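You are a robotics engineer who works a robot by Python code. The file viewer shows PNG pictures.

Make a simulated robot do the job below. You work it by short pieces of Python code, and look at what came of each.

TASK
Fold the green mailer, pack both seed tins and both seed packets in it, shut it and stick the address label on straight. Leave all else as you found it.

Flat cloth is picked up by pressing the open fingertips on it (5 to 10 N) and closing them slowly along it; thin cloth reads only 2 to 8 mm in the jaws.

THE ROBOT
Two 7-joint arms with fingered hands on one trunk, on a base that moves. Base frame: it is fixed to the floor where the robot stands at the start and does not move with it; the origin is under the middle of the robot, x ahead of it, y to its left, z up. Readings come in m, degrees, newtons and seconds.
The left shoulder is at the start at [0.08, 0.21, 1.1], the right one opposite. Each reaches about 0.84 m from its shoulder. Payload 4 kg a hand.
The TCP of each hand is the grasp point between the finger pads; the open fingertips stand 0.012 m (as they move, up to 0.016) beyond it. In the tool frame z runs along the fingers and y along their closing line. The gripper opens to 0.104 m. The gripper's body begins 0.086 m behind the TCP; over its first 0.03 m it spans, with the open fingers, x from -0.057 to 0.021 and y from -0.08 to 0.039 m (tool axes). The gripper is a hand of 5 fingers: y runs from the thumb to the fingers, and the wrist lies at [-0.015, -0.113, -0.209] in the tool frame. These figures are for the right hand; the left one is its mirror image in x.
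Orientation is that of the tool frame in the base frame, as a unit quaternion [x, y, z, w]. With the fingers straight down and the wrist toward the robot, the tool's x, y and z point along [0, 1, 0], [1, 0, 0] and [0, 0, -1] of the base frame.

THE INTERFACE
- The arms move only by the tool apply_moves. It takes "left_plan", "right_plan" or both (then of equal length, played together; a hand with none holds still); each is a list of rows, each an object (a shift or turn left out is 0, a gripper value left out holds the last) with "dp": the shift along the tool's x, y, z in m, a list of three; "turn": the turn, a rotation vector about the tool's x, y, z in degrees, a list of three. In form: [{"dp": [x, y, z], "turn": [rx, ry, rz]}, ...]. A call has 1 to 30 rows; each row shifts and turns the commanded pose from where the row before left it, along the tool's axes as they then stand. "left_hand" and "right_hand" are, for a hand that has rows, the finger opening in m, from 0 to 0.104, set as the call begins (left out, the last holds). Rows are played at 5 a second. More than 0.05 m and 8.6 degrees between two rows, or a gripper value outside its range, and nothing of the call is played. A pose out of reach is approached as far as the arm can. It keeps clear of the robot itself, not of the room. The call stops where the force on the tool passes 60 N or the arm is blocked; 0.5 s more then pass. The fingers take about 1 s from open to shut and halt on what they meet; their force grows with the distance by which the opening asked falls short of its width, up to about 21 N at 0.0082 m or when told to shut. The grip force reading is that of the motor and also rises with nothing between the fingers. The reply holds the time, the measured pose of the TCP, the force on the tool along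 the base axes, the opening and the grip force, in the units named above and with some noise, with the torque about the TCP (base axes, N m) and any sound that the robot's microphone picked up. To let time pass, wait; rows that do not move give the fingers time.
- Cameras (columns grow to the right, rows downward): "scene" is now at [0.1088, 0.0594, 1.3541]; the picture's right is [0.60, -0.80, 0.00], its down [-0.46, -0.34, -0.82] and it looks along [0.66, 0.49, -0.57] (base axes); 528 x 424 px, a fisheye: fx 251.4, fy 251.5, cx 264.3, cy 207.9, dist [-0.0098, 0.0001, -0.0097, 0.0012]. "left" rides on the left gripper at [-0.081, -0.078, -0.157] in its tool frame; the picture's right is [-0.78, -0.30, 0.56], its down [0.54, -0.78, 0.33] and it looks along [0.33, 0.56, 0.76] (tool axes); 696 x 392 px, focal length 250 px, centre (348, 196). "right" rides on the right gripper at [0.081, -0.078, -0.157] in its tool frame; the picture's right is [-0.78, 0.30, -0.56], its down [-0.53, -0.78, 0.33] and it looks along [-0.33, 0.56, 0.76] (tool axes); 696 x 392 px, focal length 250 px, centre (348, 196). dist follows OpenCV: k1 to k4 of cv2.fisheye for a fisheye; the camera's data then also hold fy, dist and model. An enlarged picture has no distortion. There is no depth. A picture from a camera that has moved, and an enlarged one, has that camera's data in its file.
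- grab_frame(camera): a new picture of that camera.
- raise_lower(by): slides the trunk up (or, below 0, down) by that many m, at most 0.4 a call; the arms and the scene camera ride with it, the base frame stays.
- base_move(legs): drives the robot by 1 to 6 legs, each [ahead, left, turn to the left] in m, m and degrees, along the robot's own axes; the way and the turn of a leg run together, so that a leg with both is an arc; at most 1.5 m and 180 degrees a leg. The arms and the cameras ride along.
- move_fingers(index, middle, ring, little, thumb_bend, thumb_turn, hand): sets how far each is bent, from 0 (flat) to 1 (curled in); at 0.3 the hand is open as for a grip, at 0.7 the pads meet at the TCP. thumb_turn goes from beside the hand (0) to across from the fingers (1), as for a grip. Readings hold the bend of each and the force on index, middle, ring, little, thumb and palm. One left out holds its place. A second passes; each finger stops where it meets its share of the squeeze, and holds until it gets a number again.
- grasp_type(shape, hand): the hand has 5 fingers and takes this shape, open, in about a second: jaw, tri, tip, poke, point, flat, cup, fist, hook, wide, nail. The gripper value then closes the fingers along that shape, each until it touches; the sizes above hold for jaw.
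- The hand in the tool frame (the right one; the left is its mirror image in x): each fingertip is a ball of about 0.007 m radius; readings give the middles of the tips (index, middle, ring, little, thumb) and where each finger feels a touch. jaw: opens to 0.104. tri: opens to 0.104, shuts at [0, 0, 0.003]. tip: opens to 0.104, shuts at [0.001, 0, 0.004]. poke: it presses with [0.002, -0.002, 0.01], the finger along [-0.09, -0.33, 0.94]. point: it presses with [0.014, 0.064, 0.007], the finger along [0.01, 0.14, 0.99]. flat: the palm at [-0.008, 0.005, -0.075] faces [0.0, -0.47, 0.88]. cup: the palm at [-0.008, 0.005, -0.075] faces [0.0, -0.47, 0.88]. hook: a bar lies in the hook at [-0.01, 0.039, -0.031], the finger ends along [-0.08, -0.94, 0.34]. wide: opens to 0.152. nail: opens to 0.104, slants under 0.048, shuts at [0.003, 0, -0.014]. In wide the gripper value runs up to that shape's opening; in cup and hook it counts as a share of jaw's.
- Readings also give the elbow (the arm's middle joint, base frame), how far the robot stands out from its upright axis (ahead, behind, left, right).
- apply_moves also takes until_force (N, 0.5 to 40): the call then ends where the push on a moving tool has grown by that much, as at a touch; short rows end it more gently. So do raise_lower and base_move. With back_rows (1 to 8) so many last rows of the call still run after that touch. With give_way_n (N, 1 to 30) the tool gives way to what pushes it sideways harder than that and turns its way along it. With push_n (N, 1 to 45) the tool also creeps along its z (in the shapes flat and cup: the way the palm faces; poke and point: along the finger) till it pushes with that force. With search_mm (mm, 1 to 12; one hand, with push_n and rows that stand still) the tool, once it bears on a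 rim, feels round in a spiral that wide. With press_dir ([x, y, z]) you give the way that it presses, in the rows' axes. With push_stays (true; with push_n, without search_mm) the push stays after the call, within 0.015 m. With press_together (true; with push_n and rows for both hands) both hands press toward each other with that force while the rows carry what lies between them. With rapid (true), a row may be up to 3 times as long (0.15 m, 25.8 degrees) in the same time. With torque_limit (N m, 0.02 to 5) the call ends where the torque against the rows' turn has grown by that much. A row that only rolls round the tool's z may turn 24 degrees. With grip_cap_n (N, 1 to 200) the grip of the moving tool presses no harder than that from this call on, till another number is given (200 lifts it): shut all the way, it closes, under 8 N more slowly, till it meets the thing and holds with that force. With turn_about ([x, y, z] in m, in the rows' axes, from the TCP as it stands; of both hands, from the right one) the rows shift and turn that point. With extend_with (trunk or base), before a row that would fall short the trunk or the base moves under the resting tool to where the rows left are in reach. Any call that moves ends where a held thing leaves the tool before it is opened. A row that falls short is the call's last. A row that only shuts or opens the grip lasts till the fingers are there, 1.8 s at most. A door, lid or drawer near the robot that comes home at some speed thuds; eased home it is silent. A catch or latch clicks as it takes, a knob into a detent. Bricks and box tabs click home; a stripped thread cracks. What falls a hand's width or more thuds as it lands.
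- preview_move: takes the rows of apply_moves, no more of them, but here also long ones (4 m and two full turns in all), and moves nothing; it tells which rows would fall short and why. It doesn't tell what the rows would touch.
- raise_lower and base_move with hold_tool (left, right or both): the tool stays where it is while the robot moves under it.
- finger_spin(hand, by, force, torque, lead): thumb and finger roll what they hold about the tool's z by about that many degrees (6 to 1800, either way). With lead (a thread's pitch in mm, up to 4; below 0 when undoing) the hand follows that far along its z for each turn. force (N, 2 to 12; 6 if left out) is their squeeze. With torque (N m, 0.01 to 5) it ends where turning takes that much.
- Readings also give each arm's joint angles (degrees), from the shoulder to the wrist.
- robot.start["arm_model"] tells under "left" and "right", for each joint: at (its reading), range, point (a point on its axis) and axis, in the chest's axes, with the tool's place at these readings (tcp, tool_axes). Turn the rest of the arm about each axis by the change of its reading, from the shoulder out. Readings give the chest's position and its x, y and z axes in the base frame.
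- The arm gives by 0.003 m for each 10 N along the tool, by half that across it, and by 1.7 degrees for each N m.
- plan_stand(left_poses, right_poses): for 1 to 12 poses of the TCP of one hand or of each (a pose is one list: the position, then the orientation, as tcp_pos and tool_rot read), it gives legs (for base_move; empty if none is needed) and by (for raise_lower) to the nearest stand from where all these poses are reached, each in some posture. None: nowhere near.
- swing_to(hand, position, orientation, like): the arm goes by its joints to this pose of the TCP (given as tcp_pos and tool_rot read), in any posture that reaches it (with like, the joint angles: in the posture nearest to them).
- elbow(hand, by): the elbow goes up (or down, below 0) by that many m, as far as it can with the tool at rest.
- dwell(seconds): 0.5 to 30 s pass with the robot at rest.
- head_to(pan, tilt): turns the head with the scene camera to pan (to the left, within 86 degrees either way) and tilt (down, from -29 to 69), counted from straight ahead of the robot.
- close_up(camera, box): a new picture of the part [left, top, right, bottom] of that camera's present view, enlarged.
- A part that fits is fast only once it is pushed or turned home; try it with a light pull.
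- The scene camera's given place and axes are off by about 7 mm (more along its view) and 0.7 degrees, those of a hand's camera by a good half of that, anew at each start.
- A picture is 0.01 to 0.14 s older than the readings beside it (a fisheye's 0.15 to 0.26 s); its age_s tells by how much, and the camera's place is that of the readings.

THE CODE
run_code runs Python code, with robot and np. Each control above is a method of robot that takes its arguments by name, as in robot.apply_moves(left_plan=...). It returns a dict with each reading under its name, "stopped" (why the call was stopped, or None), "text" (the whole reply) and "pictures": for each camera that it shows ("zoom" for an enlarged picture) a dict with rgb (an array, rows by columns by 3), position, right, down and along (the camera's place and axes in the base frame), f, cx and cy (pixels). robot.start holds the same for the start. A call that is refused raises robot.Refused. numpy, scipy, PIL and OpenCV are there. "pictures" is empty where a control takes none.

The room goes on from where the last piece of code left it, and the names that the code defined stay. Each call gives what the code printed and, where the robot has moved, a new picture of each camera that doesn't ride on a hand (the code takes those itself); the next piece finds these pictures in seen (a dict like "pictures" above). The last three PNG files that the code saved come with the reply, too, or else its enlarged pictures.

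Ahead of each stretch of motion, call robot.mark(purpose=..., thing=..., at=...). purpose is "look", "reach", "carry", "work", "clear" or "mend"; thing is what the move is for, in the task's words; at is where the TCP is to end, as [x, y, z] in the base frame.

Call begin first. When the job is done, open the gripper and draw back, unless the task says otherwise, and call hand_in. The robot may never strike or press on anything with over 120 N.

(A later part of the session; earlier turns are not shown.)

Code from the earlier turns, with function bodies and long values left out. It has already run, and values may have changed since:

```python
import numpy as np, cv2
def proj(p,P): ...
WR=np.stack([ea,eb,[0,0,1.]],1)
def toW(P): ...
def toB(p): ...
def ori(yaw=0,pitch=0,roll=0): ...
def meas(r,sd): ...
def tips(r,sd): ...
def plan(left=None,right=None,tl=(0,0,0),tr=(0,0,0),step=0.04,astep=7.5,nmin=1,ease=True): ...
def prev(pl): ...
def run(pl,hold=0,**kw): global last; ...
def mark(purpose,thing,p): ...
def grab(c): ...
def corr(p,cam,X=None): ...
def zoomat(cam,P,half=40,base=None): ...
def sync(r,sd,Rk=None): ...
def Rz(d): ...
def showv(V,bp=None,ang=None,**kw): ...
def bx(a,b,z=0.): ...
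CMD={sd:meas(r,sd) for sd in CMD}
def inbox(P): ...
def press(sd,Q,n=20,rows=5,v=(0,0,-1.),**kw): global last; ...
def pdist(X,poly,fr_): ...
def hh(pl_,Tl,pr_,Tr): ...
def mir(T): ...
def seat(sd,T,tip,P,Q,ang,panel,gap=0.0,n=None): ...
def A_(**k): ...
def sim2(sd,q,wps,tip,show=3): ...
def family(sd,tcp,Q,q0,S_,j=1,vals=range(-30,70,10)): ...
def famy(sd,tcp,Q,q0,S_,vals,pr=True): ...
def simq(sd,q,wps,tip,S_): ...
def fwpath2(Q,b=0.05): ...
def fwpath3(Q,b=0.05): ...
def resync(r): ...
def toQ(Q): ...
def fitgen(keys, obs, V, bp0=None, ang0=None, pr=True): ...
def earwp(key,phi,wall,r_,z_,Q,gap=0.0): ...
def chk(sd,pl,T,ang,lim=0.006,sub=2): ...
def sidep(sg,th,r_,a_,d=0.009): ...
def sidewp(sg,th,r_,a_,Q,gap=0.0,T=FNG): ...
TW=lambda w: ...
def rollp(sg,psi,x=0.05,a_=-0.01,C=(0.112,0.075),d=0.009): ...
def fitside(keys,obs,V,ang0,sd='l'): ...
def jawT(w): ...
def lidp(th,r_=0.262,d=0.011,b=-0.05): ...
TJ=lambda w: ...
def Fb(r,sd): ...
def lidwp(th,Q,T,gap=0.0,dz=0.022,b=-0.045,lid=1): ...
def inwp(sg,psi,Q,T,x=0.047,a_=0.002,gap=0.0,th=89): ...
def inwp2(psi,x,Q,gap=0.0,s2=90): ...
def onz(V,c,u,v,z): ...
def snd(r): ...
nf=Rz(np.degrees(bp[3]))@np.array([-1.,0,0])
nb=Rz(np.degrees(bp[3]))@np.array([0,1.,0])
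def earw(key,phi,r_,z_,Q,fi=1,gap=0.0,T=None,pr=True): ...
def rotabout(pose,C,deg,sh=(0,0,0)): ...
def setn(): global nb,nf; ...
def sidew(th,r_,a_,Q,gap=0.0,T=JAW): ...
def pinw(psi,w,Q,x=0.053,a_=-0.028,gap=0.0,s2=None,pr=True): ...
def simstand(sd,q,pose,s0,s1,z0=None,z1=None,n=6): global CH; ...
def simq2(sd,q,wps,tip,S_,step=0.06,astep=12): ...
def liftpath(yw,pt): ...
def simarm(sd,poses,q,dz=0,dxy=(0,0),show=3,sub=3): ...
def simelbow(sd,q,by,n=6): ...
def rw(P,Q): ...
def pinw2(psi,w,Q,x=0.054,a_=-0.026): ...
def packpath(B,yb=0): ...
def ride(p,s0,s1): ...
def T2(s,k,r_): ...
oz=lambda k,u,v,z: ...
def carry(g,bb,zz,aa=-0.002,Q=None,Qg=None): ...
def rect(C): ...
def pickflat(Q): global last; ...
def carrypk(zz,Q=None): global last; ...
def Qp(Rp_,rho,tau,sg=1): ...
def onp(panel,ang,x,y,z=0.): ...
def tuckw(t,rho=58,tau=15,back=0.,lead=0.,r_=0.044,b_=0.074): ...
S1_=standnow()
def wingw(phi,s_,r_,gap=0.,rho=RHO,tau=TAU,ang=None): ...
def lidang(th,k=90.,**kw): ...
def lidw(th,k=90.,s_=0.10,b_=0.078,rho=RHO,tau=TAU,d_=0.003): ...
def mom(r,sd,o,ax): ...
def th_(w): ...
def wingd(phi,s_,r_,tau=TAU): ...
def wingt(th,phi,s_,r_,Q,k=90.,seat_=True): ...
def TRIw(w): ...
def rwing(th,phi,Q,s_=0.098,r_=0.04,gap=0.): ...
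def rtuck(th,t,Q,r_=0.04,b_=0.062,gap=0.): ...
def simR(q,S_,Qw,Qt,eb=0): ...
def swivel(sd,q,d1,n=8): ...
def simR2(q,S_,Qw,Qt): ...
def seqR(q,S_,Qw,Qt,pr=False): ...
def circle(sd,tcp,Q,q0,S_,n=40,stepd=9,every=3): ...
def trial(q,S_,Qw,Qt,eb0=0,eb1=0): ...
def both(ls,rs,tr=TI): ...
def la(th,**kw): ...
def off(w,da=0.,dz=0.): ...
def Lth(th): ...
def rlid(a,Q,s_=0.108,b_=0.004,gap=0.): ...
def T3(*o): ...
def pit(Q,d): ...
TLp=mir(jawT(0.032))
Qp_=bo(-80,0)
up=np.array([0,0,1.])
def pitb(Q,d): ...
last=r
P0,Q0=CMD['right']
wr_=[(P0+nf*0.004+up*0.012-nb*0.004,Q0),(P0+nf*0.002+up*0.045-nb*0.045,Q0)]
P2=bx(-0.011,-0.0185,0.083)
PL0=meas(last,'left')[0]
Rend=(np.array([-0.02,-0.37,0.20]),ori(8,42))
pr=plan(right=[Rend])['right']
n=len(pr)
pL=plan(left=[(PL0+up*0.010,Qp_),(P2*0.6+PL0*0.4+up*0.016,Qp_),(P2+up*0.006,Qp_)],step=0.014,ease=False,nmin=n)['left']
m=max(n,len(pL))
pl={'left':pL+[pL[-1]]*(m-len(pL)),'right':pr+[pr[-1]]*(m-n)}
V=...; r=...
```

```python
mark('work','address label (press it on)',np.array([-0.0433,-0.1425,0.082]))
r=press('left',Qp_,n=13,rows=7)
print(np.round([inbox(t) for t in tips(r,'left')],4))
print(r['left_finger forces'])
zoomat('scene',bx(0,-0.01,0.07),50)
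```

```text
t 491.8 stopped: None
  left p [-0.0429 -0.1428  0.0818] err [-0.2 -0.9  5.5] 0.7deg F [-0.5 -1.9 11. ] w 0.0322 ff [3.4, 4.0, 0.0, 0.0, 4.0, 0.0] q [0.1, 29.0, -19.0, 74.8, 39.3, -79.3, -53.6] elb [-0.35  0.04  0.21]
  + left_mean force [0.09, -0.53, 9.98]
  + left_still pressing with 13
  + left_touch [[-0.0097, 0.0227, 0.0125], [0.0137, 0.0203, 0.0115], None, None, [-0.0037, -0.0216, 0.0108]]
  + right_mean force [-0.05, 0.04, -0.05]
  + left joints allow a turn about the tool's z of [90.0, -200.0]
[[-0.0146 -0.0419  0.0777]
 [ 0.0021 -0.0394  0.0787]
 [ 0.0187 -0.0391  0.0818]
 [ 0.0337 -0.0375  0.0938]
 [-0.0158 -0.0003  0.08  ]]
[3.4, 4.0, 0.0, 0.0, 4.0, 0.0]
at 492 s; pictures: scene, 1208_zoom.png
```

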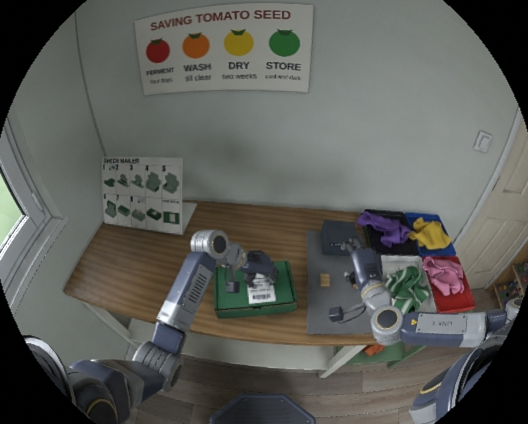

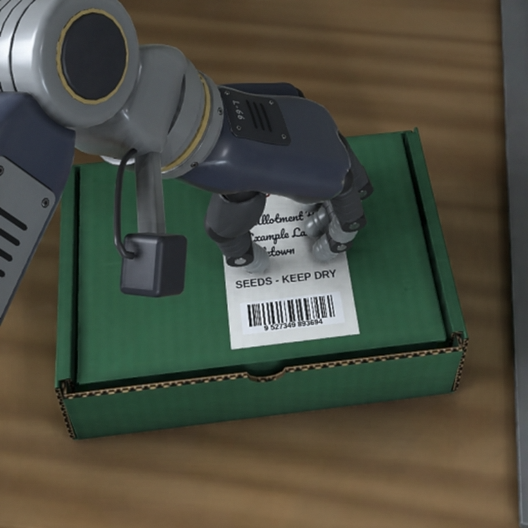

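```python
sync(last,'left',Qp_)
p0=meas(last,'left')[0]
pt=bx(-0.047,-0.0185,0.0865)
mark('work','address label (press its near end on)',bx(-0.047,-0.0185,0.080))
pm=(p0+pt)/2; pm[2]=0.095
p1=p0.copy(); p1[2]=0.091
pl=plan(left=[(p1,Qp_),(pm,Qp_),(pt,Qp_)],step=0.012)
print(len(pl['left'])); print(np.round([inbox(x[0]) for x in pl['left']],4))
r=run(pl)
print(np.round([inbox(t) for t in tips(r,'left')],4))
if not r['stopped'] and np.linalg.norm(r['left_contact_force'])<6:
    r=press('left',Qp_,n=13,rows=7)
    print(np.round([inbox(t) for t in tips(r,'left')],4))
    print(r['left_finger forces'])
zoomat('scene',bx(0,-0.01,0.07),50)
```

```text
6
[[-0.0124 -0.0188  0.0815]
 [-0.0133 -0.0197  0.0917]
 [-0.0233 -0.0194  0.0945]
 [-0.0337 -0.0189  0.0945]
 [-0.043  -0.0186  0.0899]
 [-0.047  -0.0185  0.0865]]
t 493.4 stopped: None
  left p [-0.0773 -0.1483  0.0854] err [-0.8  1.  -1.1] 0.5deg F [0.4 0.8 0.1] w 0.0353 ff [0.1, 0.0, 0.1, 0.0, 0.0, 0.0] q [0.3, 23.3, -20.0, 83.8, 36.6, -82.1, -50.3] elb [-0.38  0.03  0.19]
  + left joints allow a turn about the tool's z of [140.0, -220.0]
[[-0.0492 -0.0424  0.0809]
 [-0.0326 -0.0393  0.081 ]
 [-0.0161 -0.0369  0.0849]
 [-0.001  -0.0354  0.0968]
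 [-0.0529  0.0082  0.0826]]
t 495.3 stopped: None
  left p [-0.0765 -0.1491  0.0817] err [-0.4 -0.   6.6] 0.5deg F [-0.8 -0.1 13.2] w 0.0331 ff [0.7, 8.0, 0.0, 0.0, 4.7, 0.0] q [0.3, 22.9, -20.0, 83.1, 36.8, -80.8, -51.1] elb [-0.38  0.03  0.19]
  + left_mean force [-0.65, -0.49, 11.3]
  + left_still pressing with 13
  + left_touch [[-0.0097, 0.0258, 0.0119], [0.0134, 0.0208, 0.0117], None, None, [-0.0041, -0.0278, 0.0124]]
  + right_mean force [0.04, 0.0, -0.06]
  + left joints allow a turn about the tool's z of [130.0, -220.0]
[[-0.0478 -0.0436  0.0777]
 [-0.0319 -0.0395  0.0782]
 [-0.0155 -0.0378  0.0817]
 [-0.0005 -0.0363  0.0937]
 [-0.0523  0.0073  0.0786]]
[0.7, 8.0, 0.0, 0.0, 4.7, 0.0]
at 495 s; pictures: scene, 1213_zoom.png
```

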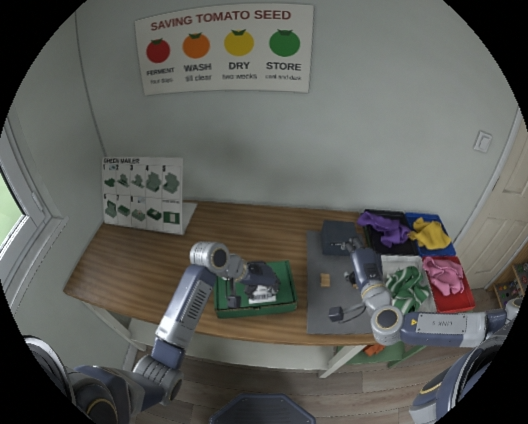

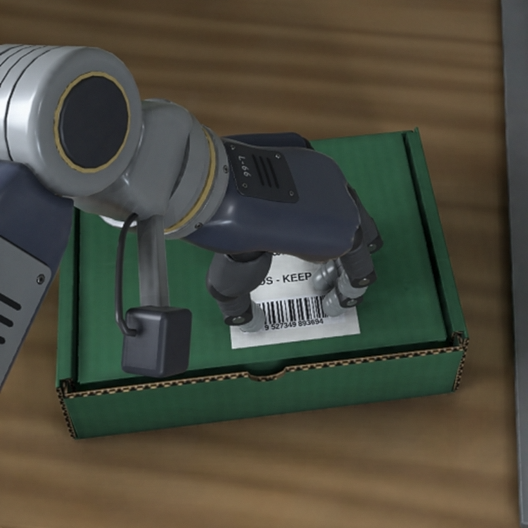

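```python
r=press('left',Qp_,n=19,rows=4)
print(r['left_finger forces'])
sync(last,'left',Qp_)
p0=meas(last,'left')[0]
pe=np.array([-0.07,0.09,0.21])
p1=p0.copy(); p1[2]=0.115
p2=np.array([p0[0],p0[1]+0.05,0.165])
CMDs=dict(CMD)
pl=plan(left=[(p1,Qp_),(p2,Qp_),(pe,Qp_)],step=0.03)
print(len(pl['left'])); print(np.round([x[0] for x in pl['left']],4))
print(prev(pl))
```

```text
t 496.6 stopped: None
  left p [-0.0772 -0.1515  0.0812] err [-1.3 -0.2  9.6] 0.6deg F [-2.6 -0.3 19.2] w 0.0346 ff [2.8, 8.6, 0.0, 0.1, 8.3, 0.1] q [0.1, 23.0, -20.0, 82.8, 36.9, -80.5, -51.2] elb [-0.38  0.03  0.19]
  + left_mean force [-1.59, -0.88, 18.11]
  + left_still pressing with 19
  + left_touch [[-0.0097, 0.0251, 0.0106], [0.0129, 0.0207, 0.0107], None, None, [-0.0038, -0.0292, 0.012]]
  + right_mean force [0.06, 0.18, -0.09]
  + left joints allow a turn about the tool's z of [130.0, -220.0]
[2.8, 8.6, 0.0, 0.1, 8.3, 0.1]
12
[[-0.0765 -0.1515  0.0859]
 [-0.0772 -0.1515  0.1146]
 [-0.0772 -0.1386  0.1394]
 [-0.0772 -0.116   0.157 ]
 [-0.0772 -0.0905  0.17  ]
 [-0.0768 -0.064   0.181 ]
 [-0.076  -0.0369  0.1904]
 [-0.075  -0.0093  0.1981]
 [-0.0737  0.0187  0.204 ]
 [-0.0723  0.0471  0.2078]
 [-0.0708  0.0757  0.2098]
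 [-0.07    0.09    0.21  ]]
12 rows: every row is in reach
left fingertips at the last pose, as now bent (base frame): [[0.429, 0.727, 1.007], [0.44, 0.74, 1.007], [0.453, 0.75, 1.011], [0.465, 0.761, 1.023], [0.398, 0.766, 1.008]]
{'stopped': None, 'text': 'every row is in reach\nleft fingertips at the last pose, as now bent (base frame): [[0.429, 0.727, 1.007], [0.44, 0.74, 1.007], [0.453, 0.75, 1.011], [0.465, 0.761, 1.023], [0.398, 0.766, 1.008]]', 'every row is in reach': '', 'left fingertips at the last pose, as now bent (base frame)': [[0.429, 0.727, 1.007], [0.44, 0.74, 1.007], [0.453, 0.75, 1.011], [0.465, 0.761, 1.023], [0.398, 0.766, 1.008]], 'pictures': {}}
at 497 s; pictures: scene
```

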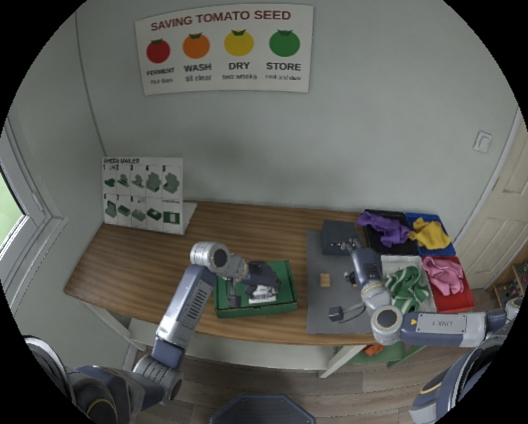

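```python
mark('clear','address label and mailer',pe)
pa={'left':pl['left'][:2]}; pb={'left':pl['left'][2:]}
r=run(pa)
if not r['stopped']:
    r=run(pb,left_hand=0.08)
print(snd(r) if 'snd' in globals() else '')
zoomat('scene',bx(0,0,0.06),48)
```

```text
t 497.7 stopped: None
  left p [-0.0781 -0.1491  0.1142] err [-0.9  2.5 -0.4] 0.4deg F [-0.  -0.1 -0.2] w 0.035 ff [0.0, 0.1, 0.0, 0.0, 0.0, 0.0] q [0.2, 25.3, -19.6, 86.9, 37.3, -86.1, -47.6] elb [-0.38  0.04  0.2 ]
  + left joints allow a turn about the tool's z of [140.0, -230.0]
t 500.2 stopped: None
  left p [-0.0727  0.0934  0.2103] err [-2.7  3.4  0.3] 0.3deg F [0.1 0.3 0.7] w 0.0808 ff [0.0, 0.1, 0.0, 0.1, 0.0, 0.1] q [33.4, 42.5, -20.0, 82.3, 55.4, -111.0, -64.3] elb [-0.34  0.14  0.25]
  + left joints allow a turn about the tool's z of [130.0, -270.0]
[]
at 500 s; pictures: scene, 1221_zoom.png
```

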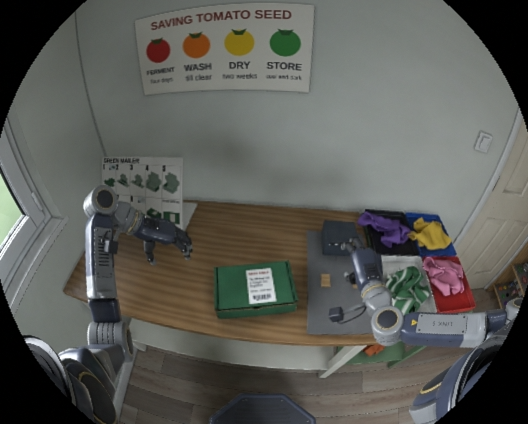

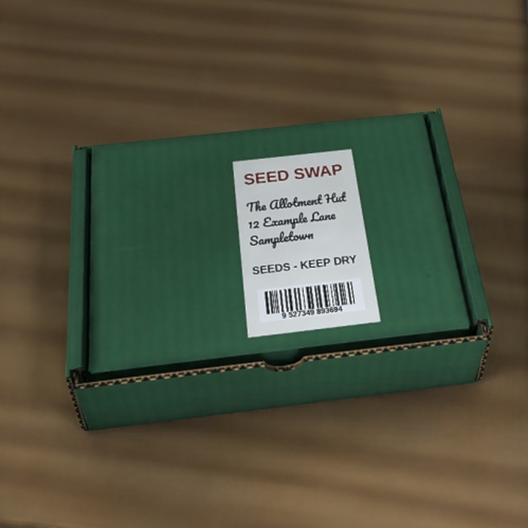

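```python
from PIL import Image
import cv2
for cam in ('left','right'):
    b=grab(cam)
    u,v=proj(corr(b,cam),toB(bx(0,0,0.06)))
    print(cam,u,v)
    Image.fromarray(b['rgb']).save(f'/tmp/fin_{cam}.png') if False else None
bl=grab('left'); br=grab('right'); bs=grab('scene')
Image.fromarray(np.vstack([bl['rgb'],br['rgb']])).save('fin_hands.png')
s0=robot.start['pictures']['scene']['rgb']
Image.fromarray(np.hstack([cv2.resize(s0,None,fx=1.6,fy=1.6,interpolation=cv2.INTER_CUBIC),cv2.resize(bs['rgb'],None,fx=1.6,fy=1.6,interpolation=cv2.INTER_CUBIC)])).save('fin_cmp.png')
z=zoomat('left',bx(0,0,0.06),120)
try:
    Image.fromarray(z['rgb']).save('fin_zl.png')
except Exception as e: print(e, type(z))
```

```text
left 389.92340328846564 125.18393851063267
right -88.36998568614331 199.70063508901254
at 500 s; pictures: fin_hands.png, fin_cmp.png, fin_zl.png
```

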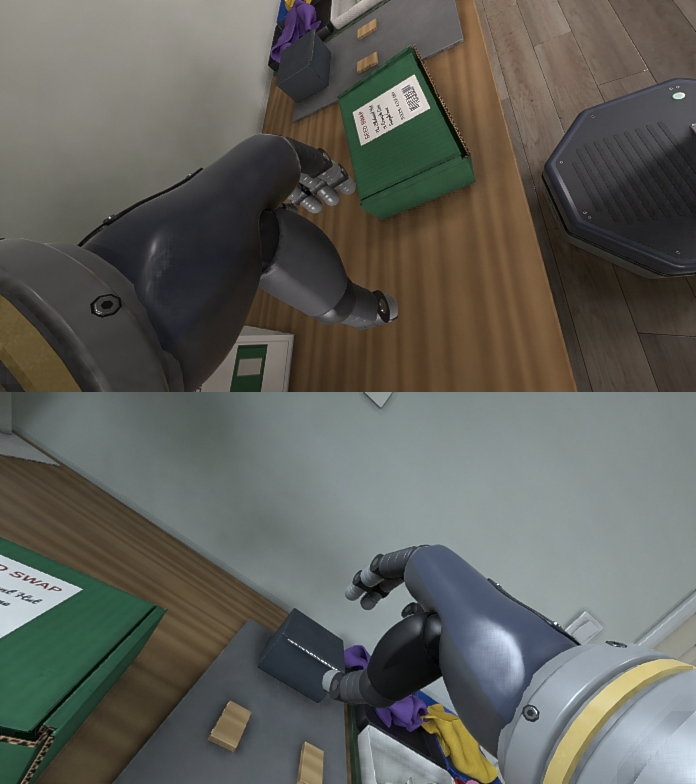

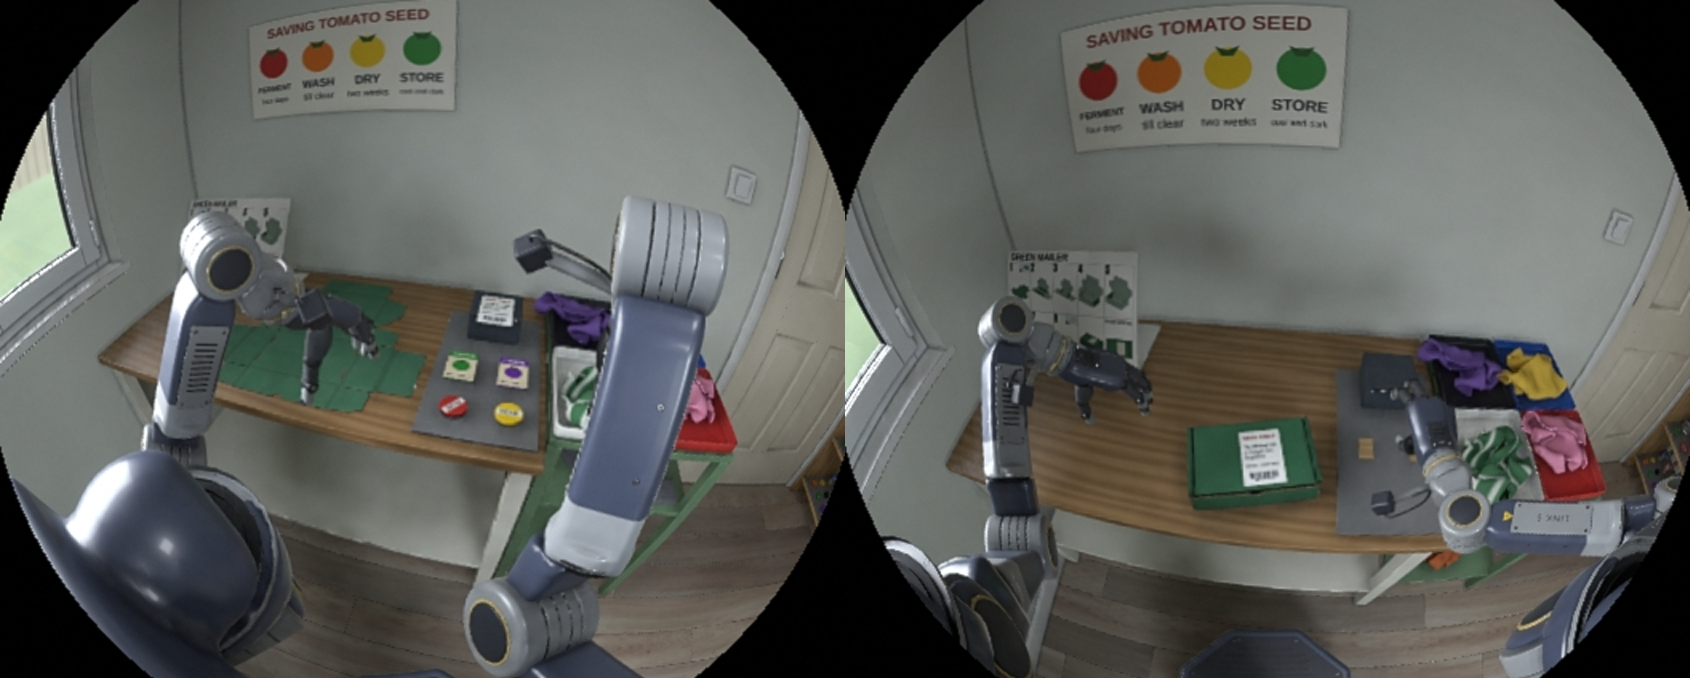

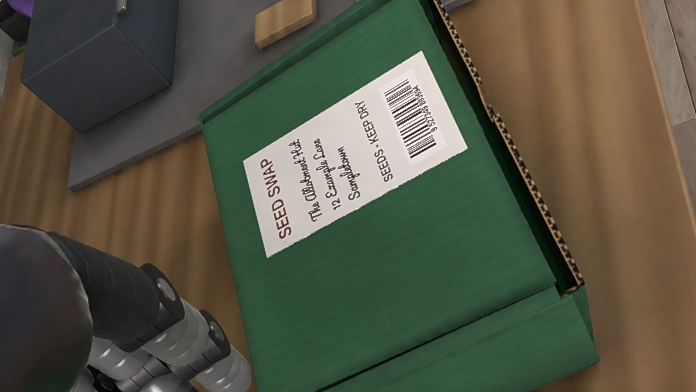

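```python
z=zoomat('scene',bx(0,0,0.06),48)
img=z['rgb'].astype(float)
def onplane(pic,u,v,zz):
    d=np.array(pic['along'])+np.array(pic['right'])*(u-pic['cx'])/pic['f']+np.array(pic['down'])*(v-pic['cy'])/pic['f']
    o=toW(pic['position']); d=WR.T@d
    return o+d*(zz-o[2])/d[2]
m=((img.min(2)>120)).astype(np.uint8)
m=cv2.morphologyEx(m,cv2.MORPH_CLOSE,np.ones((5,5),np.uint8))
cs,_=cv2.findContours(m,cv2.RETR_EXTERNAL,cv2.CHAIN_APPROX_NONE)
c=max(cs,key=cv2.contourArea)
q4=cv2.approxPolyDP(cv2.convexHull(c),6,True)[:,0]
print(q4)
L=np.array([inbox(onplane(z,u,v,0.072)) for u,v in q4]); print(np.round(L,4))
for i in range(len(L)):
    d=L[(i+1)%len(L)]-L[i]; print('label edge',round(np.hypot(*d[:2]),4),round(((np.degrees(np.arctan2(d[1],d[0]))+45)%90)-45,1))
lid=[(92,147),(424,113),(470,329),(90,373)]
K=np.array([inbox(onplane(z,u,v,0.072)) for u,v in lid]); print(np.round(K,4))
for i in range(4):
    d=K[(i+1)%4]-K[i]; print('lid edge',round(np.hypot(*d[:2]),4),round(((np.degrees(np.arctan2(d[1],d[0]))+45)%90)-45,1))
```

```text
[[350 149]
 [380 320]
 [248 337]
 [233 162]]
[[ 0.0447 -0.0522  0.072 ]
 [-0.07   -0.0526  0.072 ]
 [-0.0705  0.0224  0.072 ]
 [ 0.0445  0.0225  0.072 ]]
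label edge 0.1147 0.2
label edge 0.075 0.4
label edge 0.115 0.0
label edge 0.0747 0.2
[[ 0.067   0.111   0.072 ]
 [ 0.066  -0.1042  0.072 ]
 [-0.0817 -0.1021  0.072 ]
 [-0.0799  0.11    0.072 ]]
lid edge 0.2152 -0.3
lid edge 0.1476 -0.8
lid edge 0.2121 -0.5
lid edge 0.1469 0.4
at 500 s; pictures: 1231_zoom.png
```

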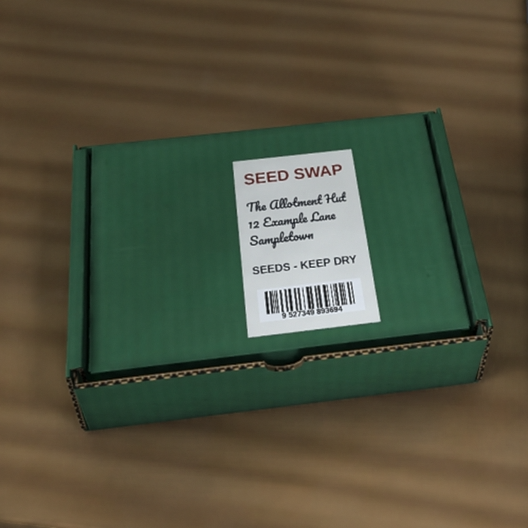

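Request:
hand_in()

```text
Handed in.
```

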